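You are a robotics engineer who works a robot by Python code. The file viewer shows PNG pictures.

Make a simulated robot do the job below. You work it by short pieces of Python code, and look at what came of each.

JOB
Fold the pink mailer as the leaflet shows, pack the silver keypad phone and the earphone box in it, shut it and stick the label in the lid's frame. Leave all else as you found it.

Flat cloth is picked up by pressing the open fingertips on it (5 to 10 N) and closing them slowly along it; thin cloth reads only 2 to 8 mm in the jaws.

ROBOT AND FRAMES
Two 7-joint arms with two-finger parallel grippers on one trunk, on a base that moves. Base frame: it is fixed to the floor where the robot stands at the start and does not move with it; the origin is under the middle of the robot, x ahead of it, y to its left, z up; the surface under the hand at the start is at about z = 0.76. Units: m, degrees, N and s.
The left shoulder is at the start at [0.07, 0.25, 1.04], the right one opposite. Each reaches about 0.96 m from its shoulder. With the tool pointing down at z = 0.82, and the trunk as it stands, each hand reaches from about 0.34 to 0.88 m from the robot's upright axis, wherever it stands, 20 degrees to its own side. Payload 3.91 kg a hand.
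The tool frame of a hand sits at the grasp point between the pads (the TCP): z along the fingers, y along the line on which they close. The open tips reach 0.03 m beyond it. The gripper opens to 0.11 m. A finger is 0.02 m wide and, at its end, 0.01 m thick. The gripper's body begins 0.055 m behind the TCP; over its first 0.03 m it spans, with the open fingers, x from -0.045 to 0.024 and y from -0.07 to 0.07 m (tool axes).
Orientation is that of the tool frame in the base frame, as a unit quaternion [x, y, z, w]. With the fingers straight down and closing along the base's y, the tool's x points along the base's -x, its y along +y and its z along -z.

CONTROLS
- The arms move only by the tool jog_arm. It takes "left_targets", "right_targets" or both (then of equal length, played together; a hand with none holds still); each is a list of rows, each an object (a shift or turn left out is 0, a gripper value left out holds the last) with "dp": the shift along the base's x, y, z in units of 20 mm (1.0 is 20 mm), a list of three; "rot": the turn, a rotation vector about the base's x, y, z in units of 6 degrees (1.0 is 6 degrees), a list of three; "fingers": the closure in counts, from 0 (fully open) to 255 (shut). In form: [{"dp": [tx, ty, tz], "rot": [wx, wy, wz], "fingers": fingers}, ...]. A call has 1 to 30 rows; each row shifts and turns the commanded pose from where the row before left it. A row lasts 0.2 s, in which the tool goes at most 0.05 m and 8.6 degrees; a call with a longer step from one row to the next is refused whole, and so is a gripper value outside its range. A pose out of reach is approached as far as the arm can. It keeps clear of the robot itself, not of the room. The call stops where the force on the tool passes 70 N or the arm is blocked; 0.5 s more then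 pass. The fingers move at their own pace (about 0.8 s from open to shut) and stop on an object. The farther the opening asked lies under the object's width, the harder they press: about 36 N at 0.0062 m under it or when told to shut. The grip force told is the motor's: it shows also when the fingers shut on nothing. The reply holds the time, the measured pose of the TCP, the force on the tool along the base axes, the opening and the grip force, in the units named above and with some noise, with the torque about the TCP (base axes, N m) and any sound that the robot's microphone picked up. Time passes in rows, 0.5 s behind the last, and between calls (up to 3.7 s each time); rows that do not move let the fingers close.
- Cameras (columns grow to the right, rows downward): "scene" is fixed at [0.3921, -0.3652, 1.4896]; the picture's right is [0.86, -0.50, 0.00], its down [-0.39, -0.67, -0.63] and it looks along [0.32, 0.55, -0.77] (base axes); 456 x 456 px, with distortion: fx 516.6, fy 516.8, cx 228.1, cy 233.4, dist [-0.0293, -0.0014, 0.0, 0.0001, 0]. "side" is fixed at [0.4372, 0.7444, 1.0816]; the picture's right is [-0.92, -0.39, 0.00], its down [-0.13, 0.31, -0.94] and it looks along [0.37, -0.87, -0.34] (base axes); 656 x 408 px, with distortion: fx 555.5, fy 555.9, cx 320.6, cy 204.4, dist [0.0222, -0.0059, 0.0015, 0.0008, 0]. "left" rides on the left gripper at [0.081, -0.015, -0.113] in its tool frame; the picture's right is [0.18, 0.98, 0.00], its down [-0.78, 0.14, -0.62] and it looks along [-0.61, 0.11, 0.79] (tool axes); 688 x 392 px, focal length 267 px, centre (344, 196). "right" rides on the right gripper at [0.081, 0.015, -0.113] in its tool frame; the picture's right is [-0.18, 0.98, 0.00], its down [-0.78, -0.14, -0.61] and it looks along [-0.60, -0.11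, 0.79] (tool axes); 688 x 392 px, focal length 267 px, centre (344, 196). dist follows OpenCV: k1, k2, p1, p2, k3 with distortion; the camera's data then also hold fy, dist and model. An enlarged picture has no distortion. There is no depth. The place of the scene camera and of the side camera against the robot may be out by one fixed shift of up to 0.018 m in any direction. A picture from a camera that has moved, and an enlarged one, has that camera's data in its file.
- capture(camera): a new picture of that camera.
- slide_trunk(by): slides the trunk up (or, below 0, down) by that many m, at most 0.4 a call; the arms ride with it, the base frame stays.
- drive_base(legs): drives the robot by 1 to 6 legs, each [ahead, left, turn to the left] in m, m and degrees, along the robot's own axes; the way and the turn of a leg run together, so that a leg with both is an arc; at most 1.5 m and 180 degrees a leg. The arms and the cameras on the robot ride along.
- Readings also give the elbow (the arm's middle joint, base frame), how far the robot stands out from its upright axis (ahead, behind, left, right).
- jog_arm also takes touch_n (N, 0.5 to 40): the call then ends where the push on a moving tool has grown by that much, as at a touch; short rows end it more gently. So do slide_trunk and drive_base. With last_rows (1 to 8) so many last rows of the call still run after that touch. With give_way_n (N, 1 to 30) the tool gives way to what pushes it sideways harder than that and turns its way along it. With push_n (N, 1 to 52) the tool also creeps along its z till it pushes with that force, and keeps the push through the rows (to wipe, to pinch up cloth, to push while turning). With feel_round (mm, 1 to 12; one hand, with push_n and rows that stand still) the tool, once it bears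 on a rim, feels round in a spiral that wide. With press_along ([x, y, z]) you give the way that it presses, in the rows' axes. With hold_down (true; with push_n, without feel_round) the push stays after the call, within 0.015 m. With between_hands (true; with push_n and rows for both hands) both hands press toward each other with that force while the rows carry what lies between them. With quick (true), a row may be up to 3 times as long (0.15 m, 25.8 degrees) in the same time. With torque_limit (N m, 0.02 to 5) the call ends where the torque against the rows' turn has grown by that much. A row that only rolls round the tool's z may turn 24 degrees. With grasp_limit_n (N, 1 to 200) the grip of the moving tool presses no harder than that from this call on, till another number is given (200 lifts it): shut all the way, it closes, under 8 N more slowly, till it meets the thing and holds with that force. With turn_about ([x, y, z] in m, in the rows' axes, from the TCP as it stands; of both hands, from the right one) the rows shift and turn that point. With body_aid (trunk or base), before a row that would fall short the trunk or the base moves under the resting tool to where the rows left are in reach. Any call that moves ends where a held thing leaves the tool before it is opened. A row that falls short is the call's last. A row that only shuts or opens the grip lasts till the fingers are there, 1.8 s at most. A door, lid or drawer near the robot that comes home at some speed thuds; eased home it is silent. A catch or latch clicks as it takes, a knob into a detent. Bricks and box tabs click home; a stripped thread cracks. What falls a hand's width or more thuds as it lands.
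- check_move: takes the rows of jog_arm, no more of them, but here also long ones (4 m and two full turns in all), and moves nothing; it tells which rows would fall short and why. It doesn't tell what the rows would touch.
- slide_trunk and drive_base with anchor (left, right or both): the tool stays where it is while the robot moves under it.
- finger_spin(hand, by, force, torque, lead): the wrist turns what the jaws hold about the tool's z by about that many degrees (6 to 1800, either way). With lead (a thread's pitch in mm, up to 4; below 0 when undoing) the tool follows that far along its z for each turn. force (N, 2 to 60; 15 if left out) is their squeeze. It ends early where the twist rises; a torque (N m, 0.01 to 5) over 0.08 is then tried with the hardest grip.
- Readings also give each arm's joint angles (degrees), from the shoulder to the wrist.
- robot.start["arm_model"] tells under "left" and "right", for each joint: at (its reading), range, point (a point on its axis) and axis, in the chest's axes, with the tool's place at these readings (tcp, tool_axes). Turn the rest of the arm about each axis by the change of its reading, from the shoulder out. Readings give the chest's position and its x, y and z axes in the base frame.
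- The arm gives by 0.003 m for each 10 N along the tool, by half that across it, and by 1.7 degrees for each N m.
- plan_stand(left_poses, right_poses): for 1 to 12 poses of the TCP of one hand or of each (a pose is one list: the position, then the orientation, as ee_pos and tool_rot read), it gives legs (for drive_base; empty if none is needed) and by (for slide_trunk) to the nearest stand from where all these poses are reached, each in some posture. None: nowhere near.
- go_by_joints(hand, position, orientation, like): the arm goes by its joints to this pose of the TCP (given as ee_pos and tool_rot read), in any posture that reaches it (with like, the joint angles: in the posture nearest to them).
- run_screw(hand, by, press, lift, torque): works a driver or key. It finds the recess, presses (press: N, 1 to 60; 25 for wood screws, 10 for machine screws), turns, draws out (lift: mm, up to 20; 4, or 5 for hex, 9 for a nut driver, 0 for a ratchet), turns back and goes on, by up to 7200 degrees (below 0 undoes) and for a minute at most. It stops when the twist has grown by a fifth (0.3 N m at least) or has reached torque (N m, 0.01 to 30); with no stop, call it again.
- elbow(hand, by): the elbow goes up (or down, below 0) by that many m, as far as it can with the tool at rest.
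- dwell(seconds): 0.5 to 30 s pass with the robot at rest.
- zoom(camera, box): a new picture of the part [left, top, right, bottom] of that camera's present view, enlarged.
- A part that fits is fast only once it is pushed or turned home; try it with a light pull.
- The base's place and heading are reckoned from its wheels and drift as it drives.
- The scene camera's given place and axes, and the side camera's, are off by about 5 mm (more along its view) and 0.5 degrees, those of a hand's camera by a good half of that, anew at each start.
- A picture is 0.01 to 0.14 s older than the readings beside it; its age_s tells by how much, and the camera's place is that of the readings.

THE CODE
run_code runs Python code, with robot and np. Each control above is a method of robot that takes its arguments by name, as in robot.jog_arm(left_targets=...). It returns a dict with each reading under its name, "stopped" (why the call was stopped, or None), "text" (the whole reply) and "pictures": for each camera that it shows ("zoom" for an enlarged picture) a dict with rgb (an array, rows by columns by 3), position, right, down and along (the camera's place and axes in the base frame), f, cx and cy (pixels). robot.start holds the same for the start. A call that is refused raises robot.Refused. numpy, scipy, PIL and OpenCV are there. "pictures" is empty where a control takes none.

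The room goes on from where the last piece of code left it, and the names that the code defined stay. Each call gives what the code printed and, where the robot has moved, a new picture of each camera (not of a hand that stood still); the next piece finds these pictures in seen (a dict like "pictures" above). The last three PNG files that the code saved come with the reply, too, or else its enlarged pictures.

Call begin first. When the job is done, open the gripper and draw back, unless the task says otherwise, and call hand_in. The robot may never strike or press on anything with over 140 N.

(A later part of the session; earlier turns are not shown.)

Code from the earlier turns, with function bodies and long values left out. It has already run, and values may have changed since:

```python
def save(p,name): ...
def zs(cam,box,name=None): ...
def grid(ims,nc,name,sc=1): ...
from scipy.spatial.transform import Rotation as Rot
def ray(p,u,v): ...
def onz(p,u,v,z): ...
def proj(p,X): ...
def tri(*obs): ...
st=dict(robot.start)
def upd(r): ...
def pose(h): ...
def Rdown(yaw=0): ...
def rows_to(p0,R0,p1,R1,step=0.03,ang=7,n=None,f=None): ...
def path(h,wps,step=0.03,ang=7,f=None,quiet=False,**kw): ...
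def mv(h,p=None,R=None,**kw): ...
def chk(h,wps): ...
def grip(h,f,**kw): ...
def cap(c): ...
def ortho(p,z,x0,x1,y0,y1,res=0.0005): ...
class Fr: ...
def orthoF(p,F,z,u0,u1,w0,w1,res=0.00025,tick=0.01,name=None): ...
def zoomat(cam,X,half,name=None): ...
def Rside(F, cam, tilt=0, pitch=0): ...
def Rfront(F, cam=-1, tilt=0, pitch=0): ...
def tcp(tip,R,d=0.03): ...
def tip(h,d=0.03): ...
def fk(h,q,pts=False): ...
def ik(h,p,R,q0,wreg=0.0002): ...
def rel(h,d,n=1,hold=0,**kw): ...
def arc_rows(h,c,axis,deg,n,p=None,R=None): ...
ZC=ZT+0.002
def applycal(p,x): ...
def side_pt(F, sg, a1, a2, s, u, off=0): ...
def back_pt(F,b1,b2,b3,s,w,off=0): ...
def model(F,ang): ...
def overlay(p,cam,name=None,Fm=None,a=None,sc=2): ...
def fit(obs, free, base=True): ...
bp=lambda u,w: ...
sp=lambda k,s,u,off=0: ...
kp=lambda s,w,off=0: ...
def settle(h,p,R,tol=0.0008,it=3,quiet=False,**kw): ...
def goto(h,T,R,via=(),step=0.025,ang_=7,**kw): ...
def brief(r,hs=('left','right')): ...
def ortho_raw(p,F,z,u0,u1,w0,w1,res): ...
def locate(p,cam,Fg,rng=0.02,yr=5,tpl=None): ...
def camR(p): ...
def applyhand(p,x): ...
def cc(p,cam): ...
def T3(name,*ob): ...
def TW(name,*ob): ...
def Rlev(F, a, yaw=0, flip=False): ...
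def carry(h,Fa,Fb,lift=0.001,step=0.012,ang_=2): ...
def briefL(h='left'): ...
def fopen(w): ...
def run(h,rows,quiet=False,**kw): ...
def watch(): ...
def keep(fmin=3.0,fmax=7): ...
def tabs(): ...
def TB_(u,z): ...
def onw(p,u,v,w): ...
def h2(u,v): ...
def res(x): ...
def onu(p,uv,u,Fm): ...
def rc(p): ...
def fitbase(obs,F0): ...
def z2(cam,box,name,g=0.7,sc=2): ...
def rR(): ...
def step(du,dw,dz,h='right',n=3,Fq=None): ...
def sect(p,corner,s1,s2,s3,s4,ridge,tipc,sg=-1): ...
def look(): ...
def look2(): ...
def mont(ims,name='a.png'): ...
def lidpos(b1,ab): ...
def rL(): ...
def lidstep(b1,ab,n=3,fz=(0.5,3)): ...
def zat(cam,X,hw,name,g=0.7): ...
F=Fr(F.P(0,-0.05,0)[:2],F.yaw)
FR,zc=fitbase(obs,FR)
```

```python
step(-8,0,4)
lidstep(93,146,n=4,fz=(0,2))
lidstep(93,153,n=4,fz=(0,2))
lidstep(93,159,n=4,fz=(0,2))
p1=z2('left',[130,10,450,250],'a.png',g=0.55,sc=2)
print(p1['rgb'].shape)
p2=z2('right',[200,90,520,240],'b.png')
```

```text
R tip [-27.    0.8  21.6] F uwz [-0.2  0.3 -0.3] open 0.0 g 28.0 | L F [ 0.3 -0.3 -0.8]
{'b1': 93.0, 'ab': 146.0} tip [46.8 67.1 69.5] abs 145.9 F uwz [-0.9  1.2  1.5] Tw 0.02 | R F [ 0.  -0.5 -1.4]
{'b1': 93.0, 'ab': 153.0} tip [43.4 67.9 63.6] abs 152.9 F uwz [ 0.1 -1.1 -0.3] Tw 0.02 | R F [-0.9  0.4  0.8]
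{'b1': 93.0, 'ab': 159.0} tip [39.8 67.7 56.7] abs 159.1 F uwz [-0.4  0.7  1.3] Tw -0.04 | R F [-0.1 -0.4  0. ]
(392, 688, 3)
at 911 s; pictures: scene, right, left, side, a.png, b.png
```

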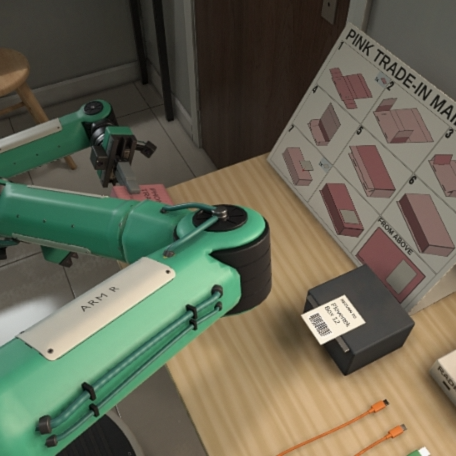

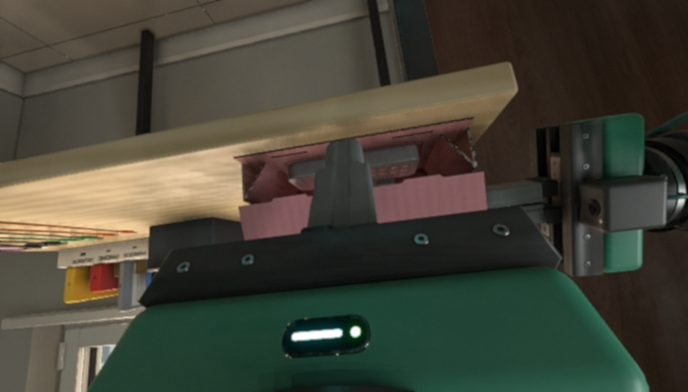

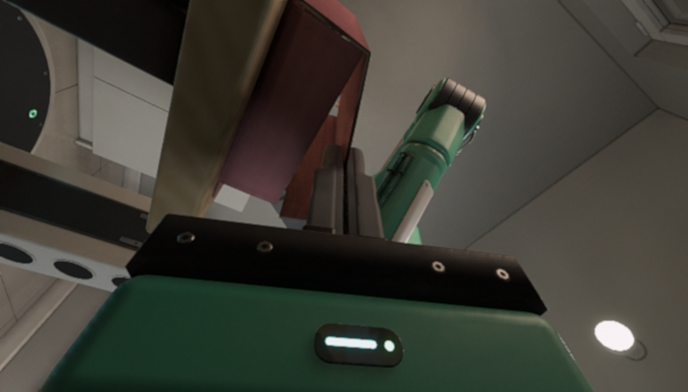

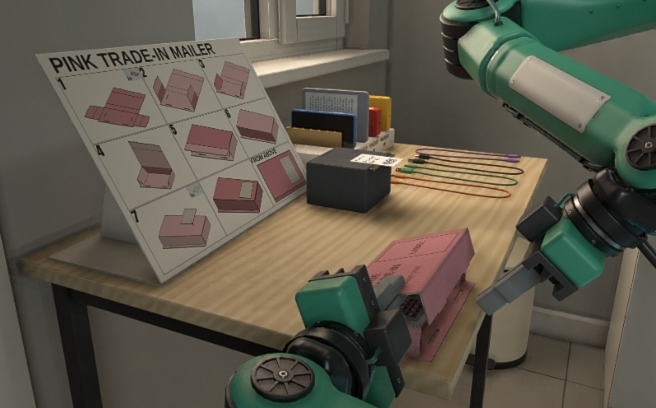

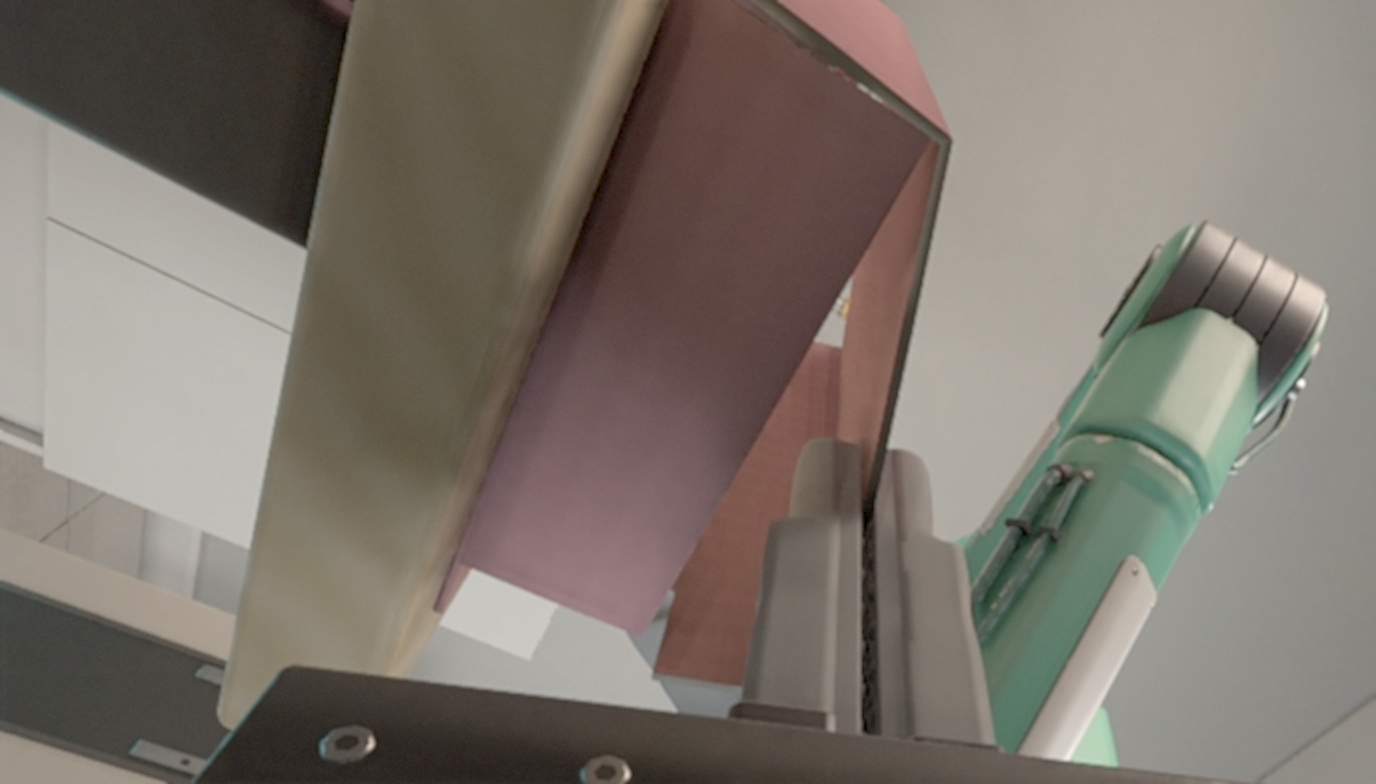

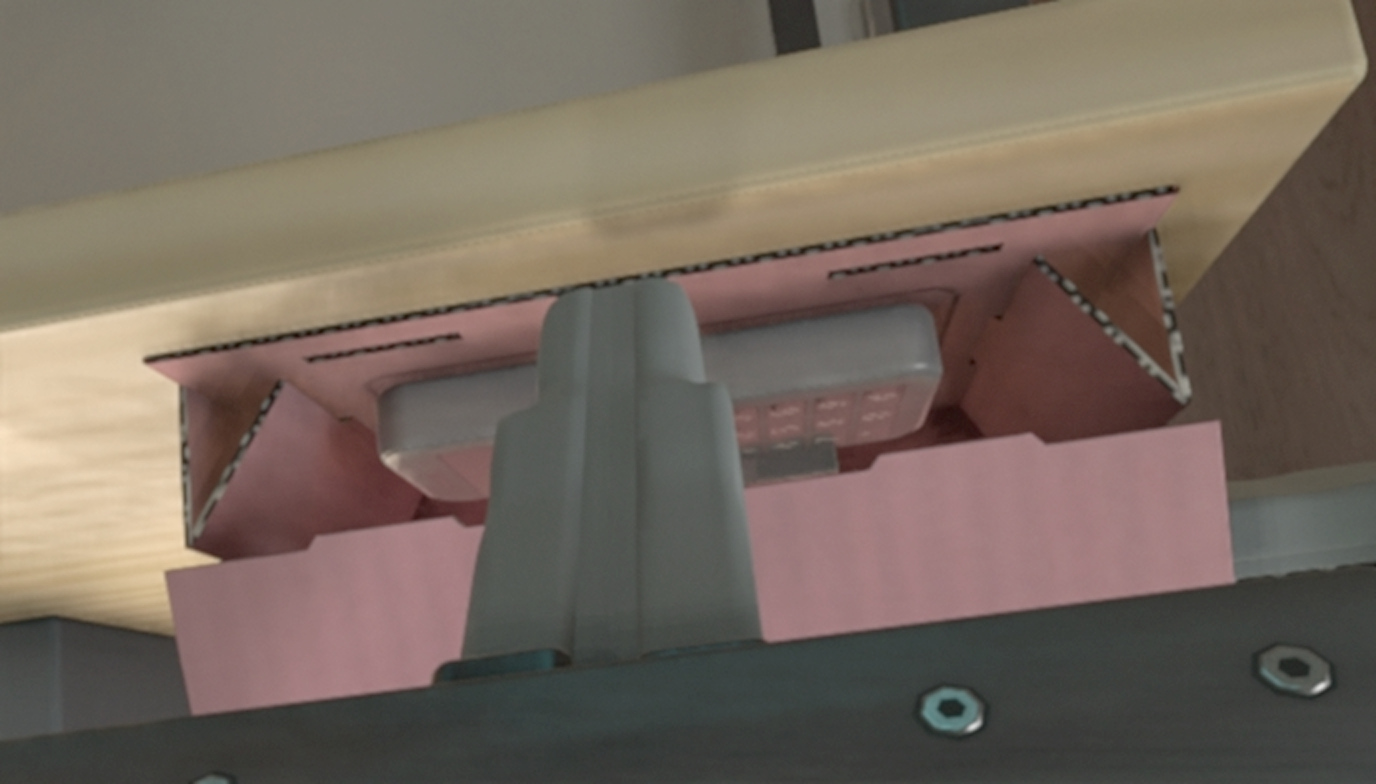

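```python
q=cc(p1,'left')
def onW(q,uv,w,Fm):
    o,d=ray(q,*uv); t=(w-(o-Fm.P(0,0,0))@Fm.W)/(d@Fm.W); return (Fm.inv(o+t*d)-[0,0,ZC])*1000
P={}
for n,uv in dict(B2=(944,142),bw=(757,0),wrt=(928,144),wr=(738,0),wft=(642,634),wfb=(462,565),bf=(437,610),ft=(655,674),fe=(741,684),le=(873,490)).items():
    P[n]=onW(q,h2(*uv),0.089,FR); print(n,P[n].round(1))
A=lambda a,b: np.degrees(np.arctan2((P[b]-P[a])[2],(P[b]-P[a])[0]))%360
print('ridge',A('wrt','wft'),'wall rear',A('wr','wrt'),'wall front',A('wfb','wft'),'B1',A('bw','B2'),'lid',A('B2','le'),'flap',A('fe','ft'))
pS=zat('side',FR.P(0.02,0.06,ZC+0.035),55,'a.png')
```

```text
B2 [106.2  89.   34.2]
bw [107.2  89.    8.7]
wrt [105.   89.   32.6]
wr [106.2  89.    6.9]
wft [16.4 89.  31.9]
wfb [15.2 89.   1.3]
bf [ 3.8 89.   0.2]
ft [ 8.8 89.  37.4]
fe [14.4 89.  51.8]
le [61.  89.  51.6]
ridge 180.4516537619337 wall rear 92.56322359414945 wall front 87.86344205187704 B1 92.38150293143957 lid 158.93189521033324 flap 248.7538583702774
at 911 s; pictures: a.png
```

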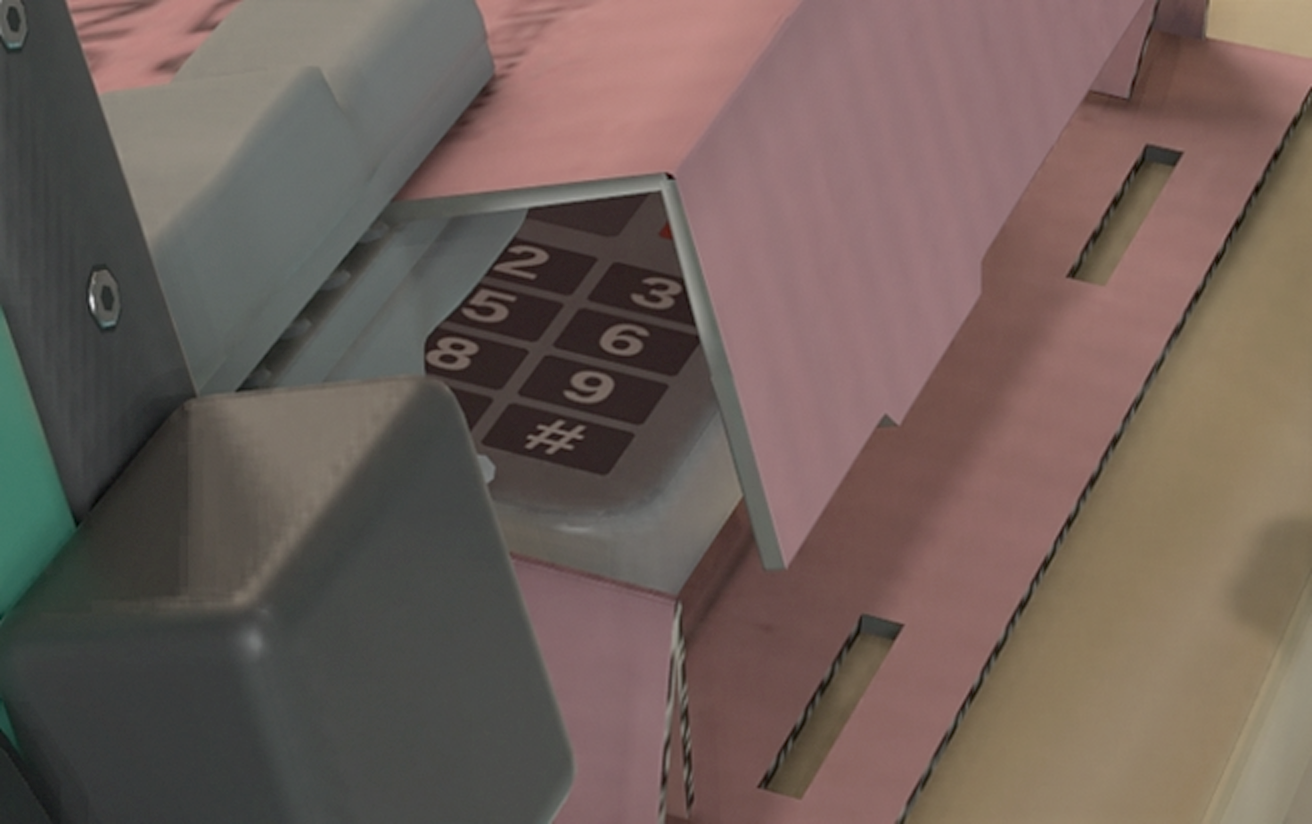

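```python
lidstep(93,156,n=3,fz=(-1,1))
r=run('left',[{'fingers':fopen(0.010)},{},{},{}],quiet=True); rL()
p1=z2('left',[230,10,450,235],'a.png',g=0.55,sc=2)
```

```text
{'b1': 93.0, 'ab': 156.0} tip [41.  68.4 61.1] abs 156.1 F uwz [-0.   0.1  1.6] Tw -0.02 | R F [ 0.3  0.6 -0.1]
{'b1': 93.0, 'ab': 156.0} tip [41.2 68.5 61.1] abs 156.0 F uwz [ 0.6 -0.   0.9] Tw 0.01 | R F [-1.  -0.7 -0.4]
at 913 s; pictures: scene, left, side, a.png
```

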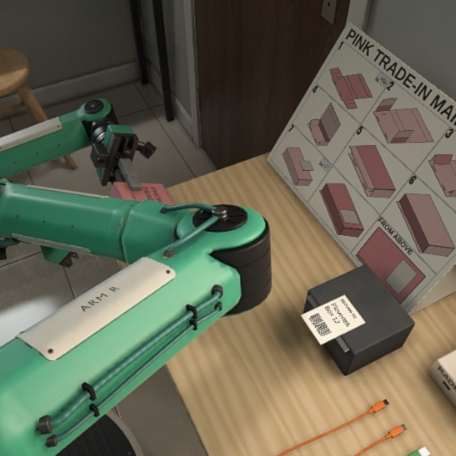

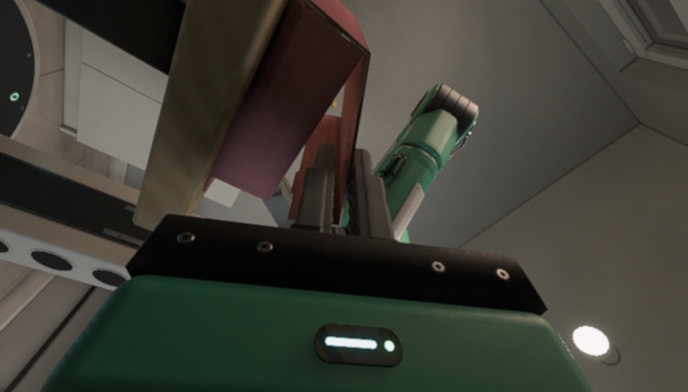

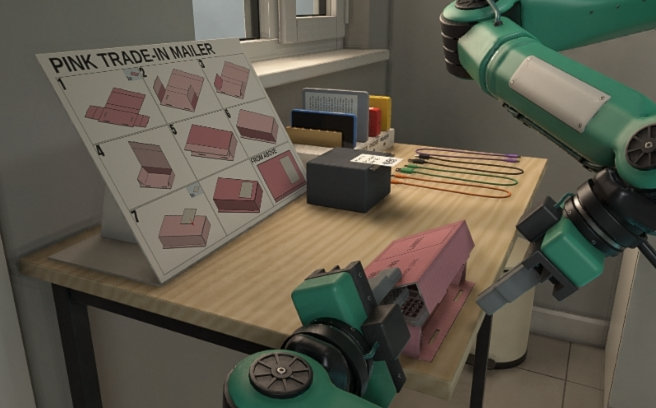

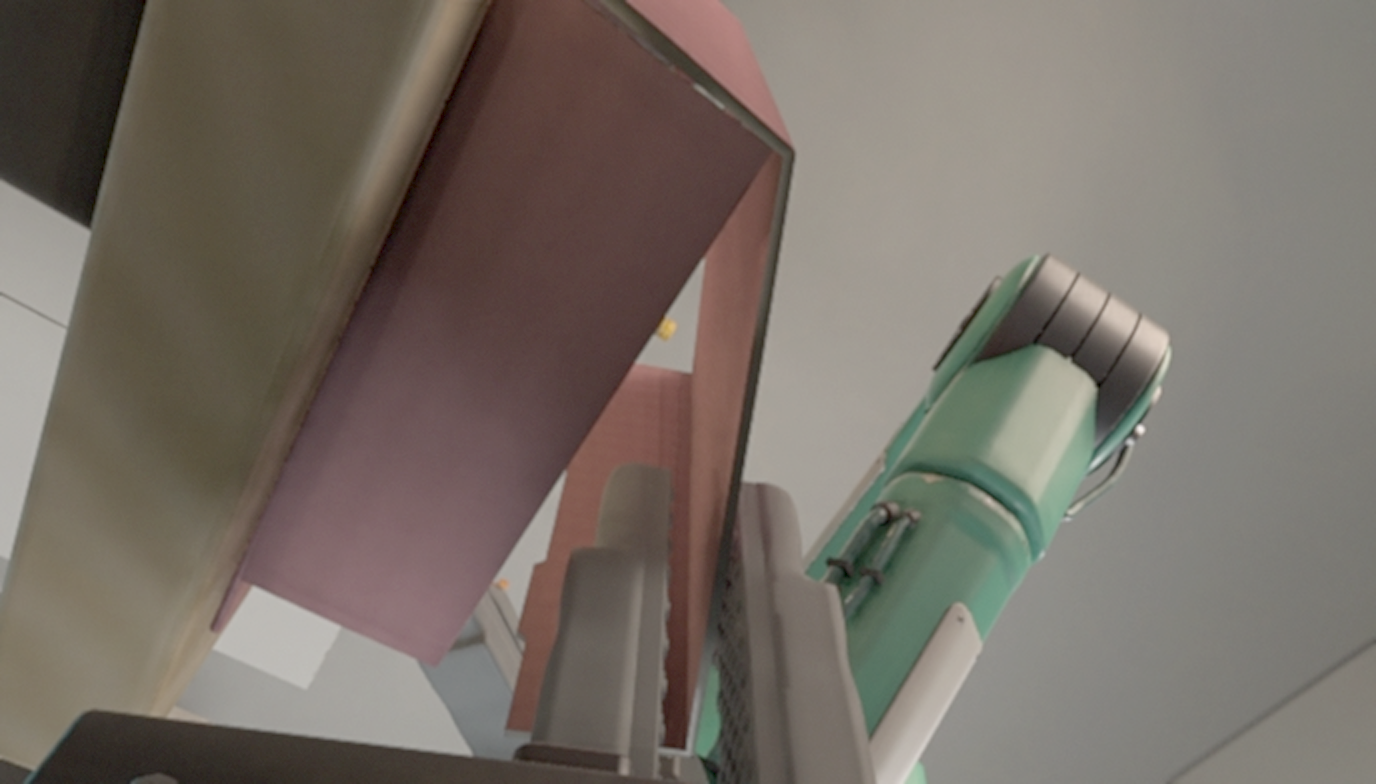

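```python
lidstep(93,151,n=3,fz=(-9,9))
r=run('left',[{'fingers':fopen(0.020)},{},{},{}],quiet=True); rL()
p1=z2('left',[230,10,450,235],'a.png',g=0.55,sc=2)
```

```text
{'b1': 93.0, 'ab': 151.0} tip [44.5 67.7 65.9] abs 151.0 F uwz [0.3 0.5 1.5] Tw 0.00 | R F [0.8 0.5 0.6]
{'b1': 93.0, 'ab': 151.0} tip [45.  67.8 65.8] abs 150.9 F uwz [-0.3 -0.1  0.2] Tw -0.03 | R F [-0.4 -0.3  0.1]
at 916 s; pictures: scene, left, side, a.png
```

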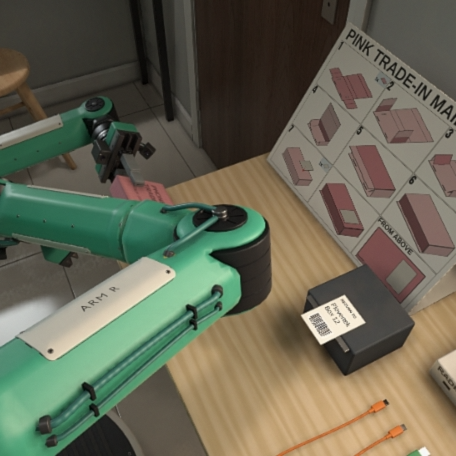

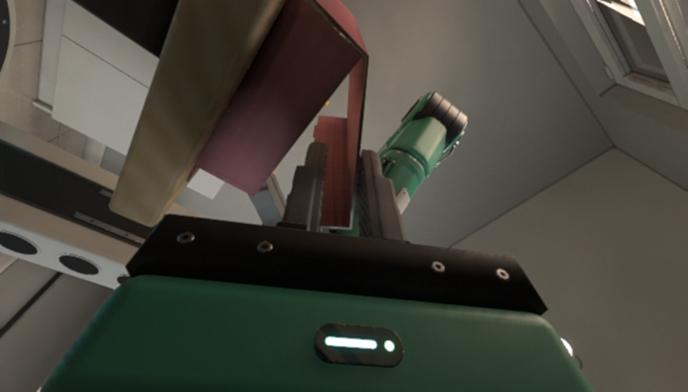

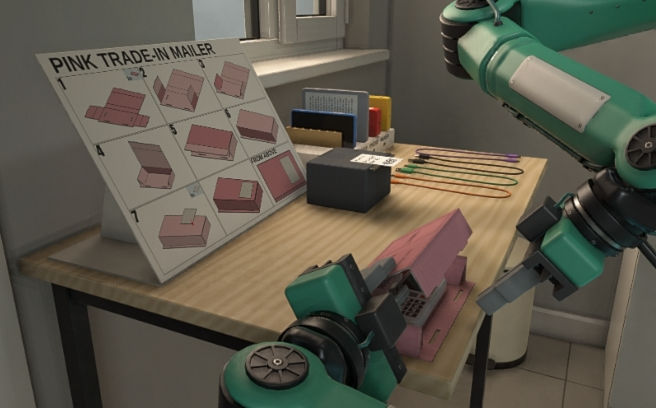

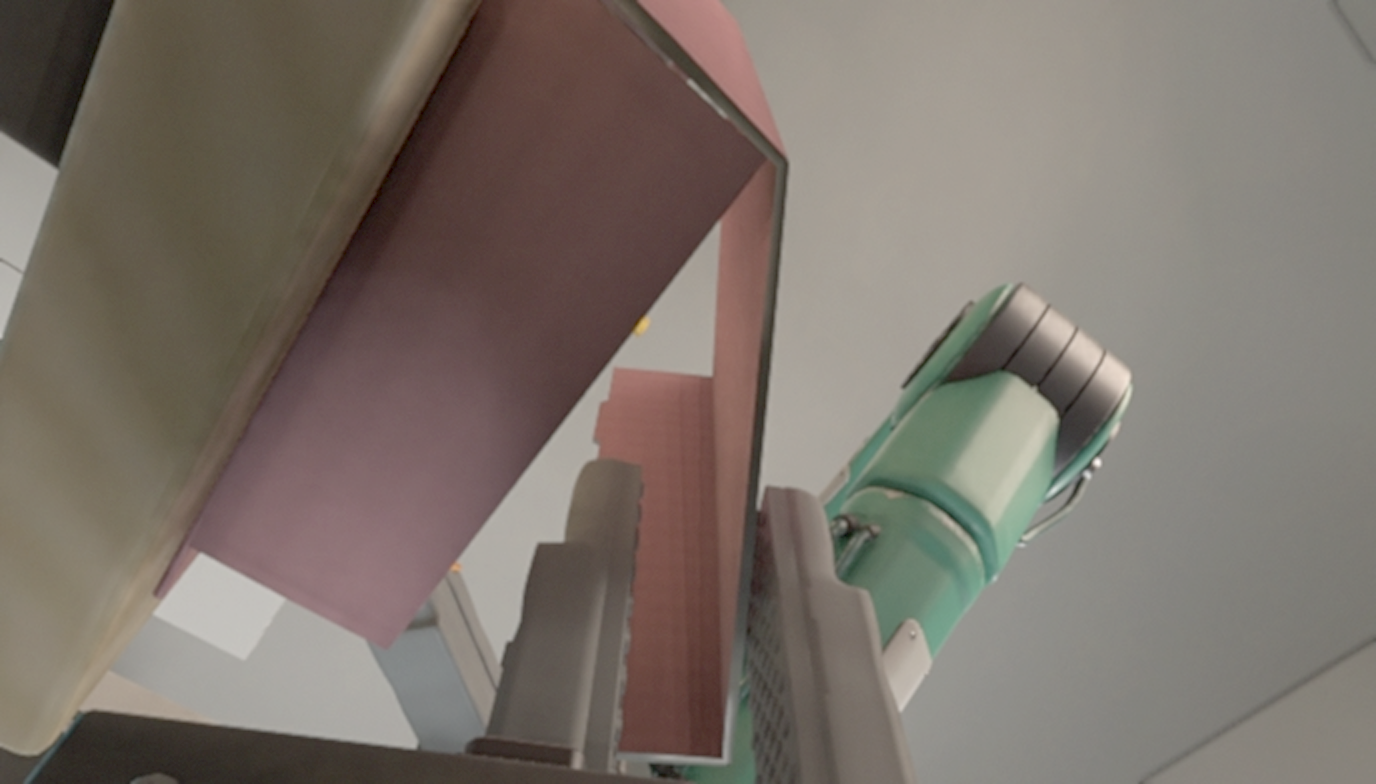

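```python
lidstep(93,139,n=5,fz=(-9,9))
p1=z2('left',[230,10,450,235],'a.png',g=0.55,sc=2)
```

```text
{'b1': 93.0, 'ab': 139.0} tip [50.9 66.6 75.5] abs 138.8 F uwz [0.1 0.3 0.9] Tw 0.02 | R F [ 0.7  0.9 -0.5]
at 918 s; pictures: scene, left, side, a.png
```

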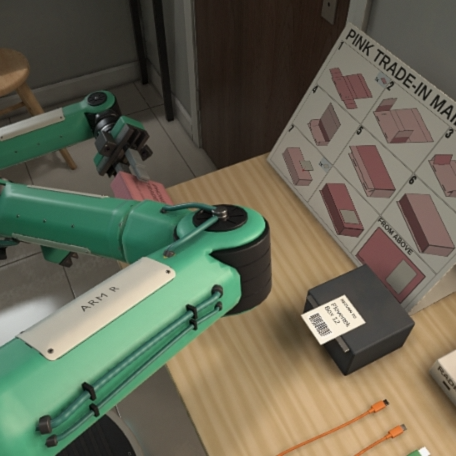

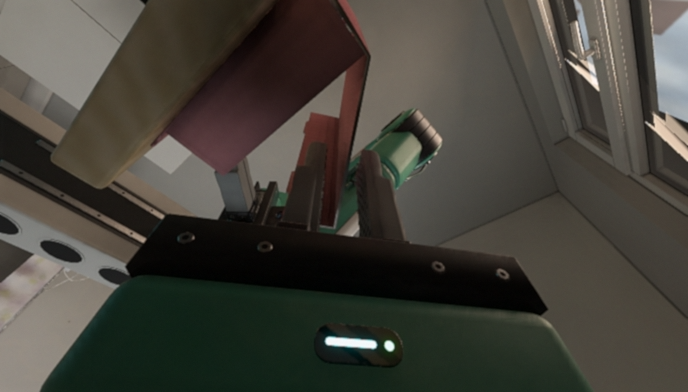

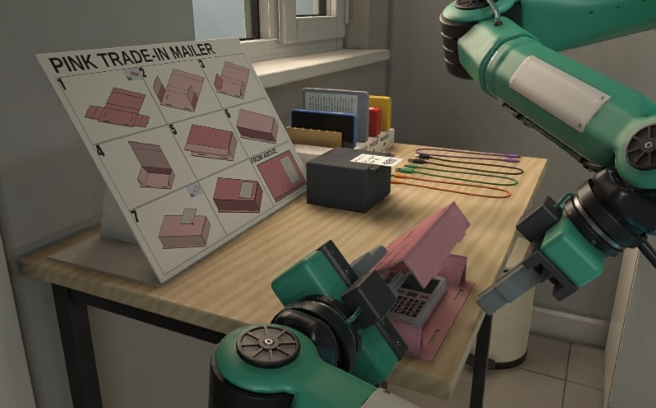

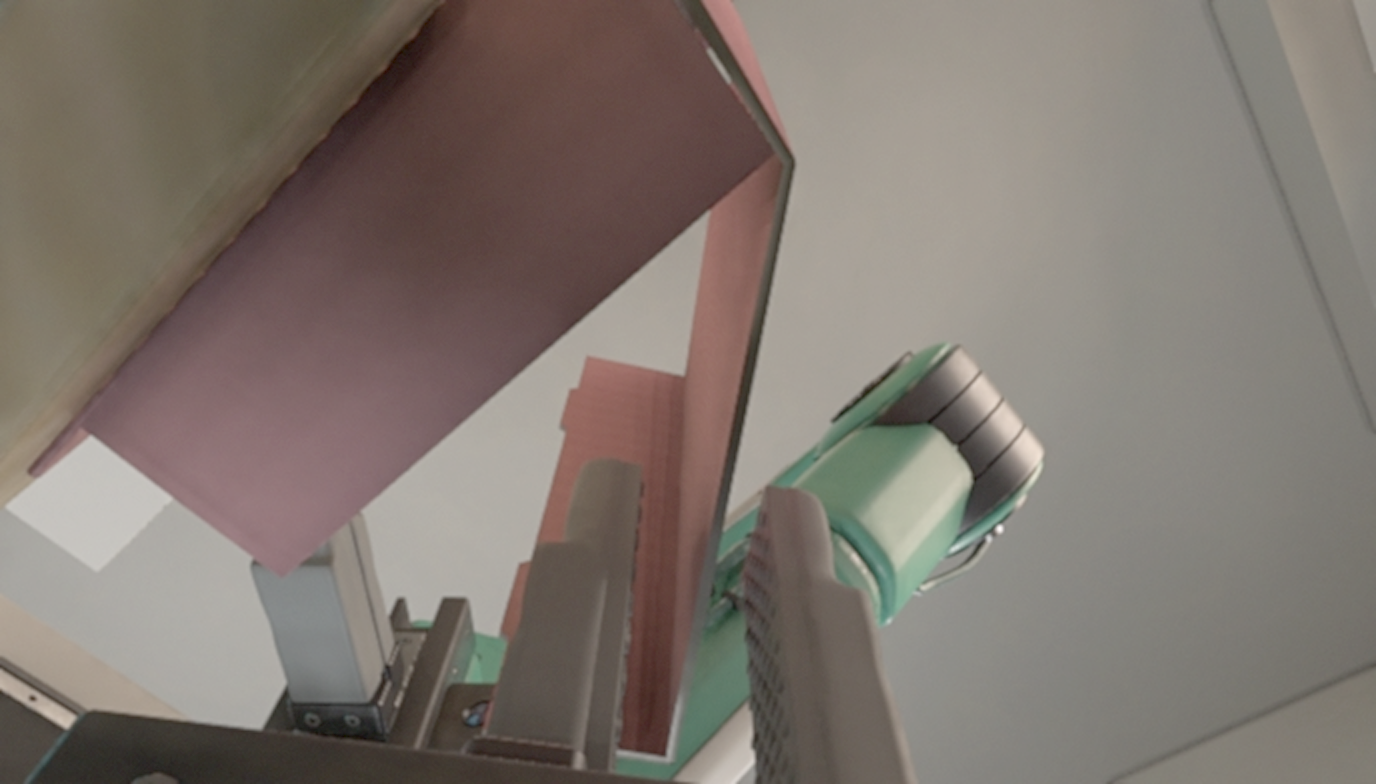

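```python
rel('left',0.035*F.W,n=7,quiet=True); rL()
rel('left',0.03*F.W+[0,0,0.08],n=4,quiet=True)
Rpress=Rot.from_rotvec(np.radians(35)*F.U)*Rlev(F,-90,flip=True)
print((Rpress.as_matrix().T@np.array([F.U,F.W,F.Z]).T).round(2))
T0=tip('left')
chk('left',[(tcp(T0,Rlev(F,a,flip=True)),Rlev(F,a,flip=True)) for a in (90,30,-30,-90)]+[(tcp(T0,Rpress),Rpress),(tcp(F.P(0.04,0.01,ZC+0.13),Rpress),Rpress),(tcp(F.P(0.02,0.01,ZC+0.04),Rpress),Rpress)])
print(st['left_joint angles'] if 'left_joint angles' in st else st.keys())
```

```text
{'b1': 93.0, 'ab': 139.0} tip [ 50.3 102.6  76.7] abs 138.8 F uwz [ 0.5 -0.5 -0.2] Tw -0.01 | R F [0.  1.  0.2]
[[ 0.   -0.57  0.82]
 [-1.   -0.    0.  ]
 [-0.   -0.82 -0.57]]
every row is in reach
[6.2, 42.9, 1.1, 99.5, 133.3, -88.9, -125.1]
at 921 s; pictures: scene, left, side
```

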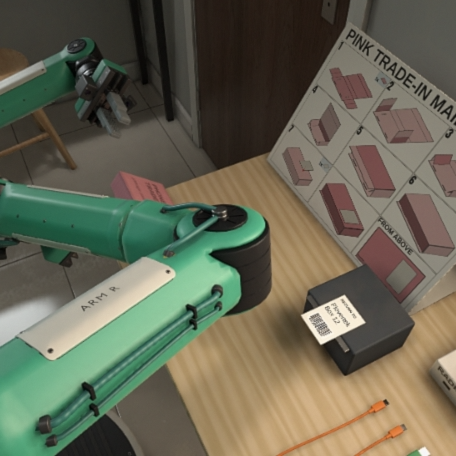

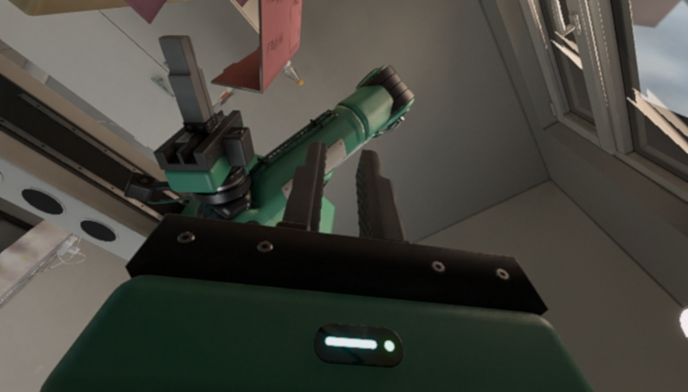

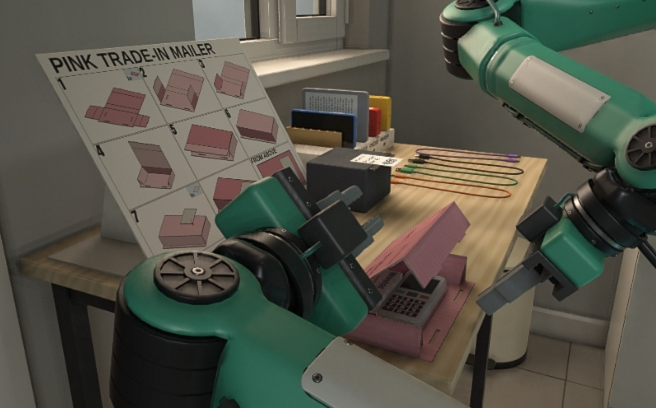

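```python
Rpress=Rside(F,1,40,0)
print((Rpress.as_matrix().T@np.array([F.U,F.W,F.Z]).T).round(2))
via=[(T0,Rlev(F,a,flip=True)) for a in (90,30,-30,-90)]+[(T0,Rpress)]
r=chk('left',[(tcp(t,R),R) for t,R in via]+[(tcp(F.P(0.05,0.025,ZC+0.12),Rpress),Rpress),(tcp(F.P(0.02,0.025,ZC+0.04),Rpress),Rpress)])
if 'every row' in r['text']:
    grip('left',255,grasp_limit_n=10,quiet=True)
    goto('left',FR.P(0.052,0.025,ZC+0.112),Rpress,via=via,ang_=8)
    pS=zat('side',FR.P(0.05,0.03,ZC+0.06),110,'a.png')
```

```text
[[ 0.    0.77 -0.64]
 [ 1.   -0.    0.  ]
 [-0.   -0.64 -0.77]]
left hand would fall short: row 5, 6, 7 (row 5: joint 7 at its end (1 is at the shoulder); short by 0.013 m and 91.0 degrees; another posture of the arm reaches the last pose; with body_aid the robot looks for a place from which the rows are in reach)
at 921 s; pictures: scene, side
```

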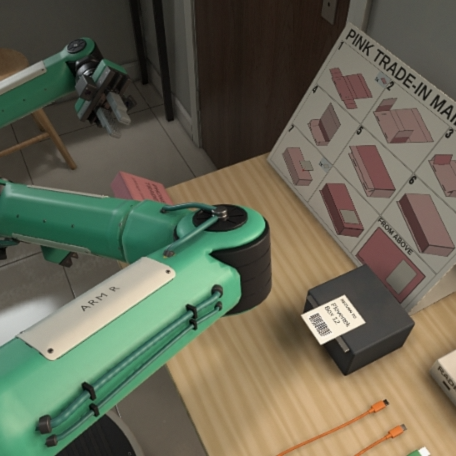

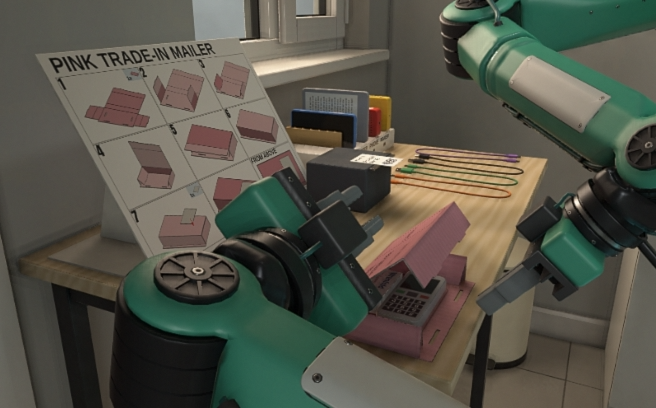

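```python
via=[(T0,Rlev(F,90,flip=True)),(T0+[0,0,0.01],Rpress)]
r=chk('left',[(tcp(t,R),R) for t,R in via]+[(tcp(F.P(0.05,0.025,ZC+0.12),Rpress),Rpress),(tcp(F.P(0.02,0.025,ZC+0.04),Rpress),Rpress)])
if 'every row' in r['text']:
    grip('left',255,grasp_limit_n=10,quiet=True)
    goto('left',FR.P(0.058,0.025,ZC+0.112),Rpress,via=via,ang_=7)
    pS=zat('side',FR.P(0.05,0.03,ZC+0.06),110,'a.png')
```

```text
every row is in reach
left tipF [ 51.4  28.6 872.9] tilt 40.2 pitch 0.0 yF [ 1.    -0.001  0.001] F [0.1, 0.4, 0.8] T [-0.02, 0.03, 0.0] w 0.0 g 9.4
at 928 s; pictures: scene, left, side, a.png
```

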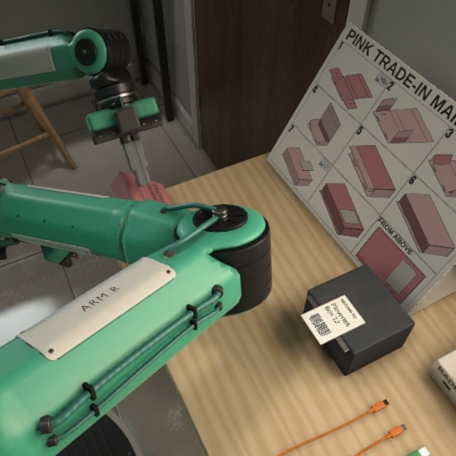

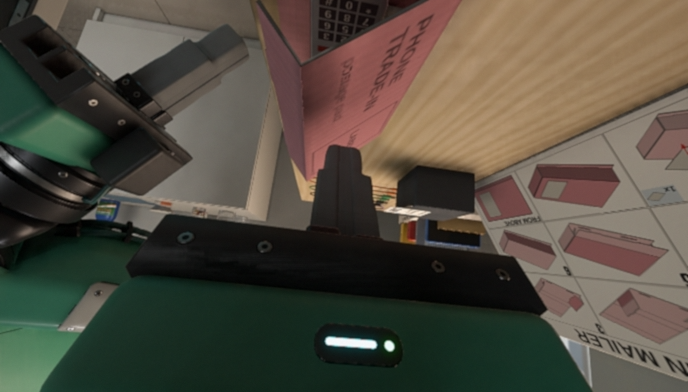

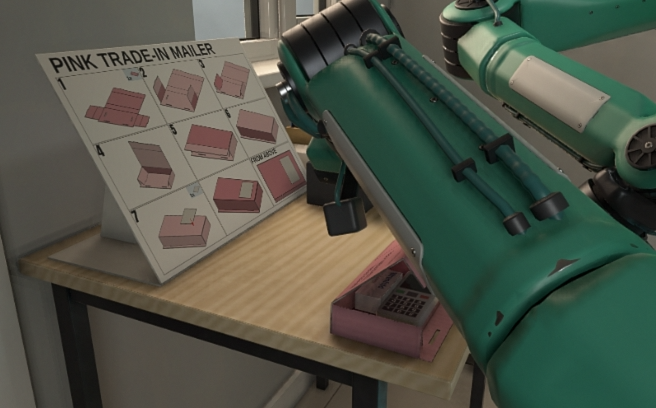

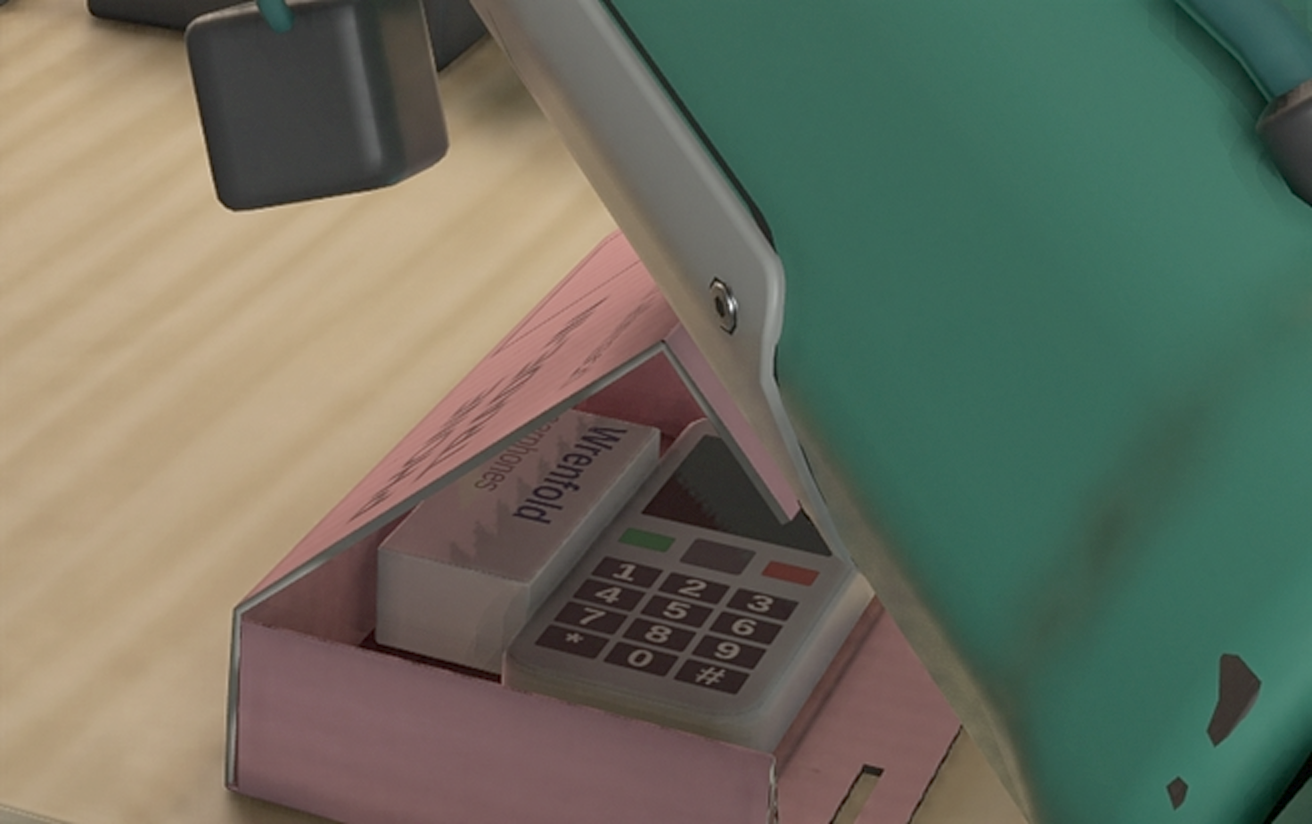

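```python
def ltip(al,w=0.025):
    a=np.radians(al); return FR.P((104.5-86*np.cos(a)+np.sin(a)+8)/1e3,w,ZC+(33.5+86*np.sin(a)+np.cos(a)+5.3)/1e3)
def rLL():
    t=FR.inv(tip('left')); f=np.array(st['left_contact_force']); fr=np.array(st['right_contact_force'])
    print('L tip',((t-[0,0,ZC])*1000).round(1),'F uwz',np.round([f@FR.U,f@FR.W,f[2]],1),'| R tip',((FR.inv(tip('right'))-[0,0,ZC])*1000).round(1),np.round([fr@FR.U,fr@FR.W,fr[2]],1))
goto('left',ltip(45),Rpress,step=0.006,quiet=True); rLL()
def larc(a0,a1,n):
    als=np.linspace(a0,a1,n+1)
    r=run('left',[{'dp':((ltip(b)-ltip(a))/0.02).tolist()} for a,b in zip(als[:-1],als[1:])]+[{},{},{}],quiet=True); rLL()
larc(45,33,6); larc(33,21,6)
p2=z2('right',[200,90,520,240],'b.png')
larc(21,9,7)
p2=z2('right',[200,90,520,240],'c.png')
p1=zat('left',FR.P(0.03,0.088,ZC+0.015),130,'a.png',g=0.6)
```

```text
L tip [ 52.7  23.5 100.9] F uwz [ 0.2 -0.4  0.4] | R tip [-26.8   0.7  21.9] [-0.1  0.8  0.5]
L tip [40.2 23.6 84.6] F uwz [ 0.5  1.2 -0.5] | R tip [-26.8   0.7  21.9] [ 0.2  0.5 -0.5]
L tip [32.6 25.3 71.6] F uwz [-0.3 -0.9  1.3] | R tip [-26.8   0.7  21.9] [ 0.5 -0.5 -0.8]
L tip [27.9 25.  53.3] F uwz [0.2 0.2 0.9] | R tip [-26.7   0.6  21.9] [ 0.9 -1.3 -0.3]
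at 936 s; pictures: scene, left, side, b.png, c.png, a.png
```

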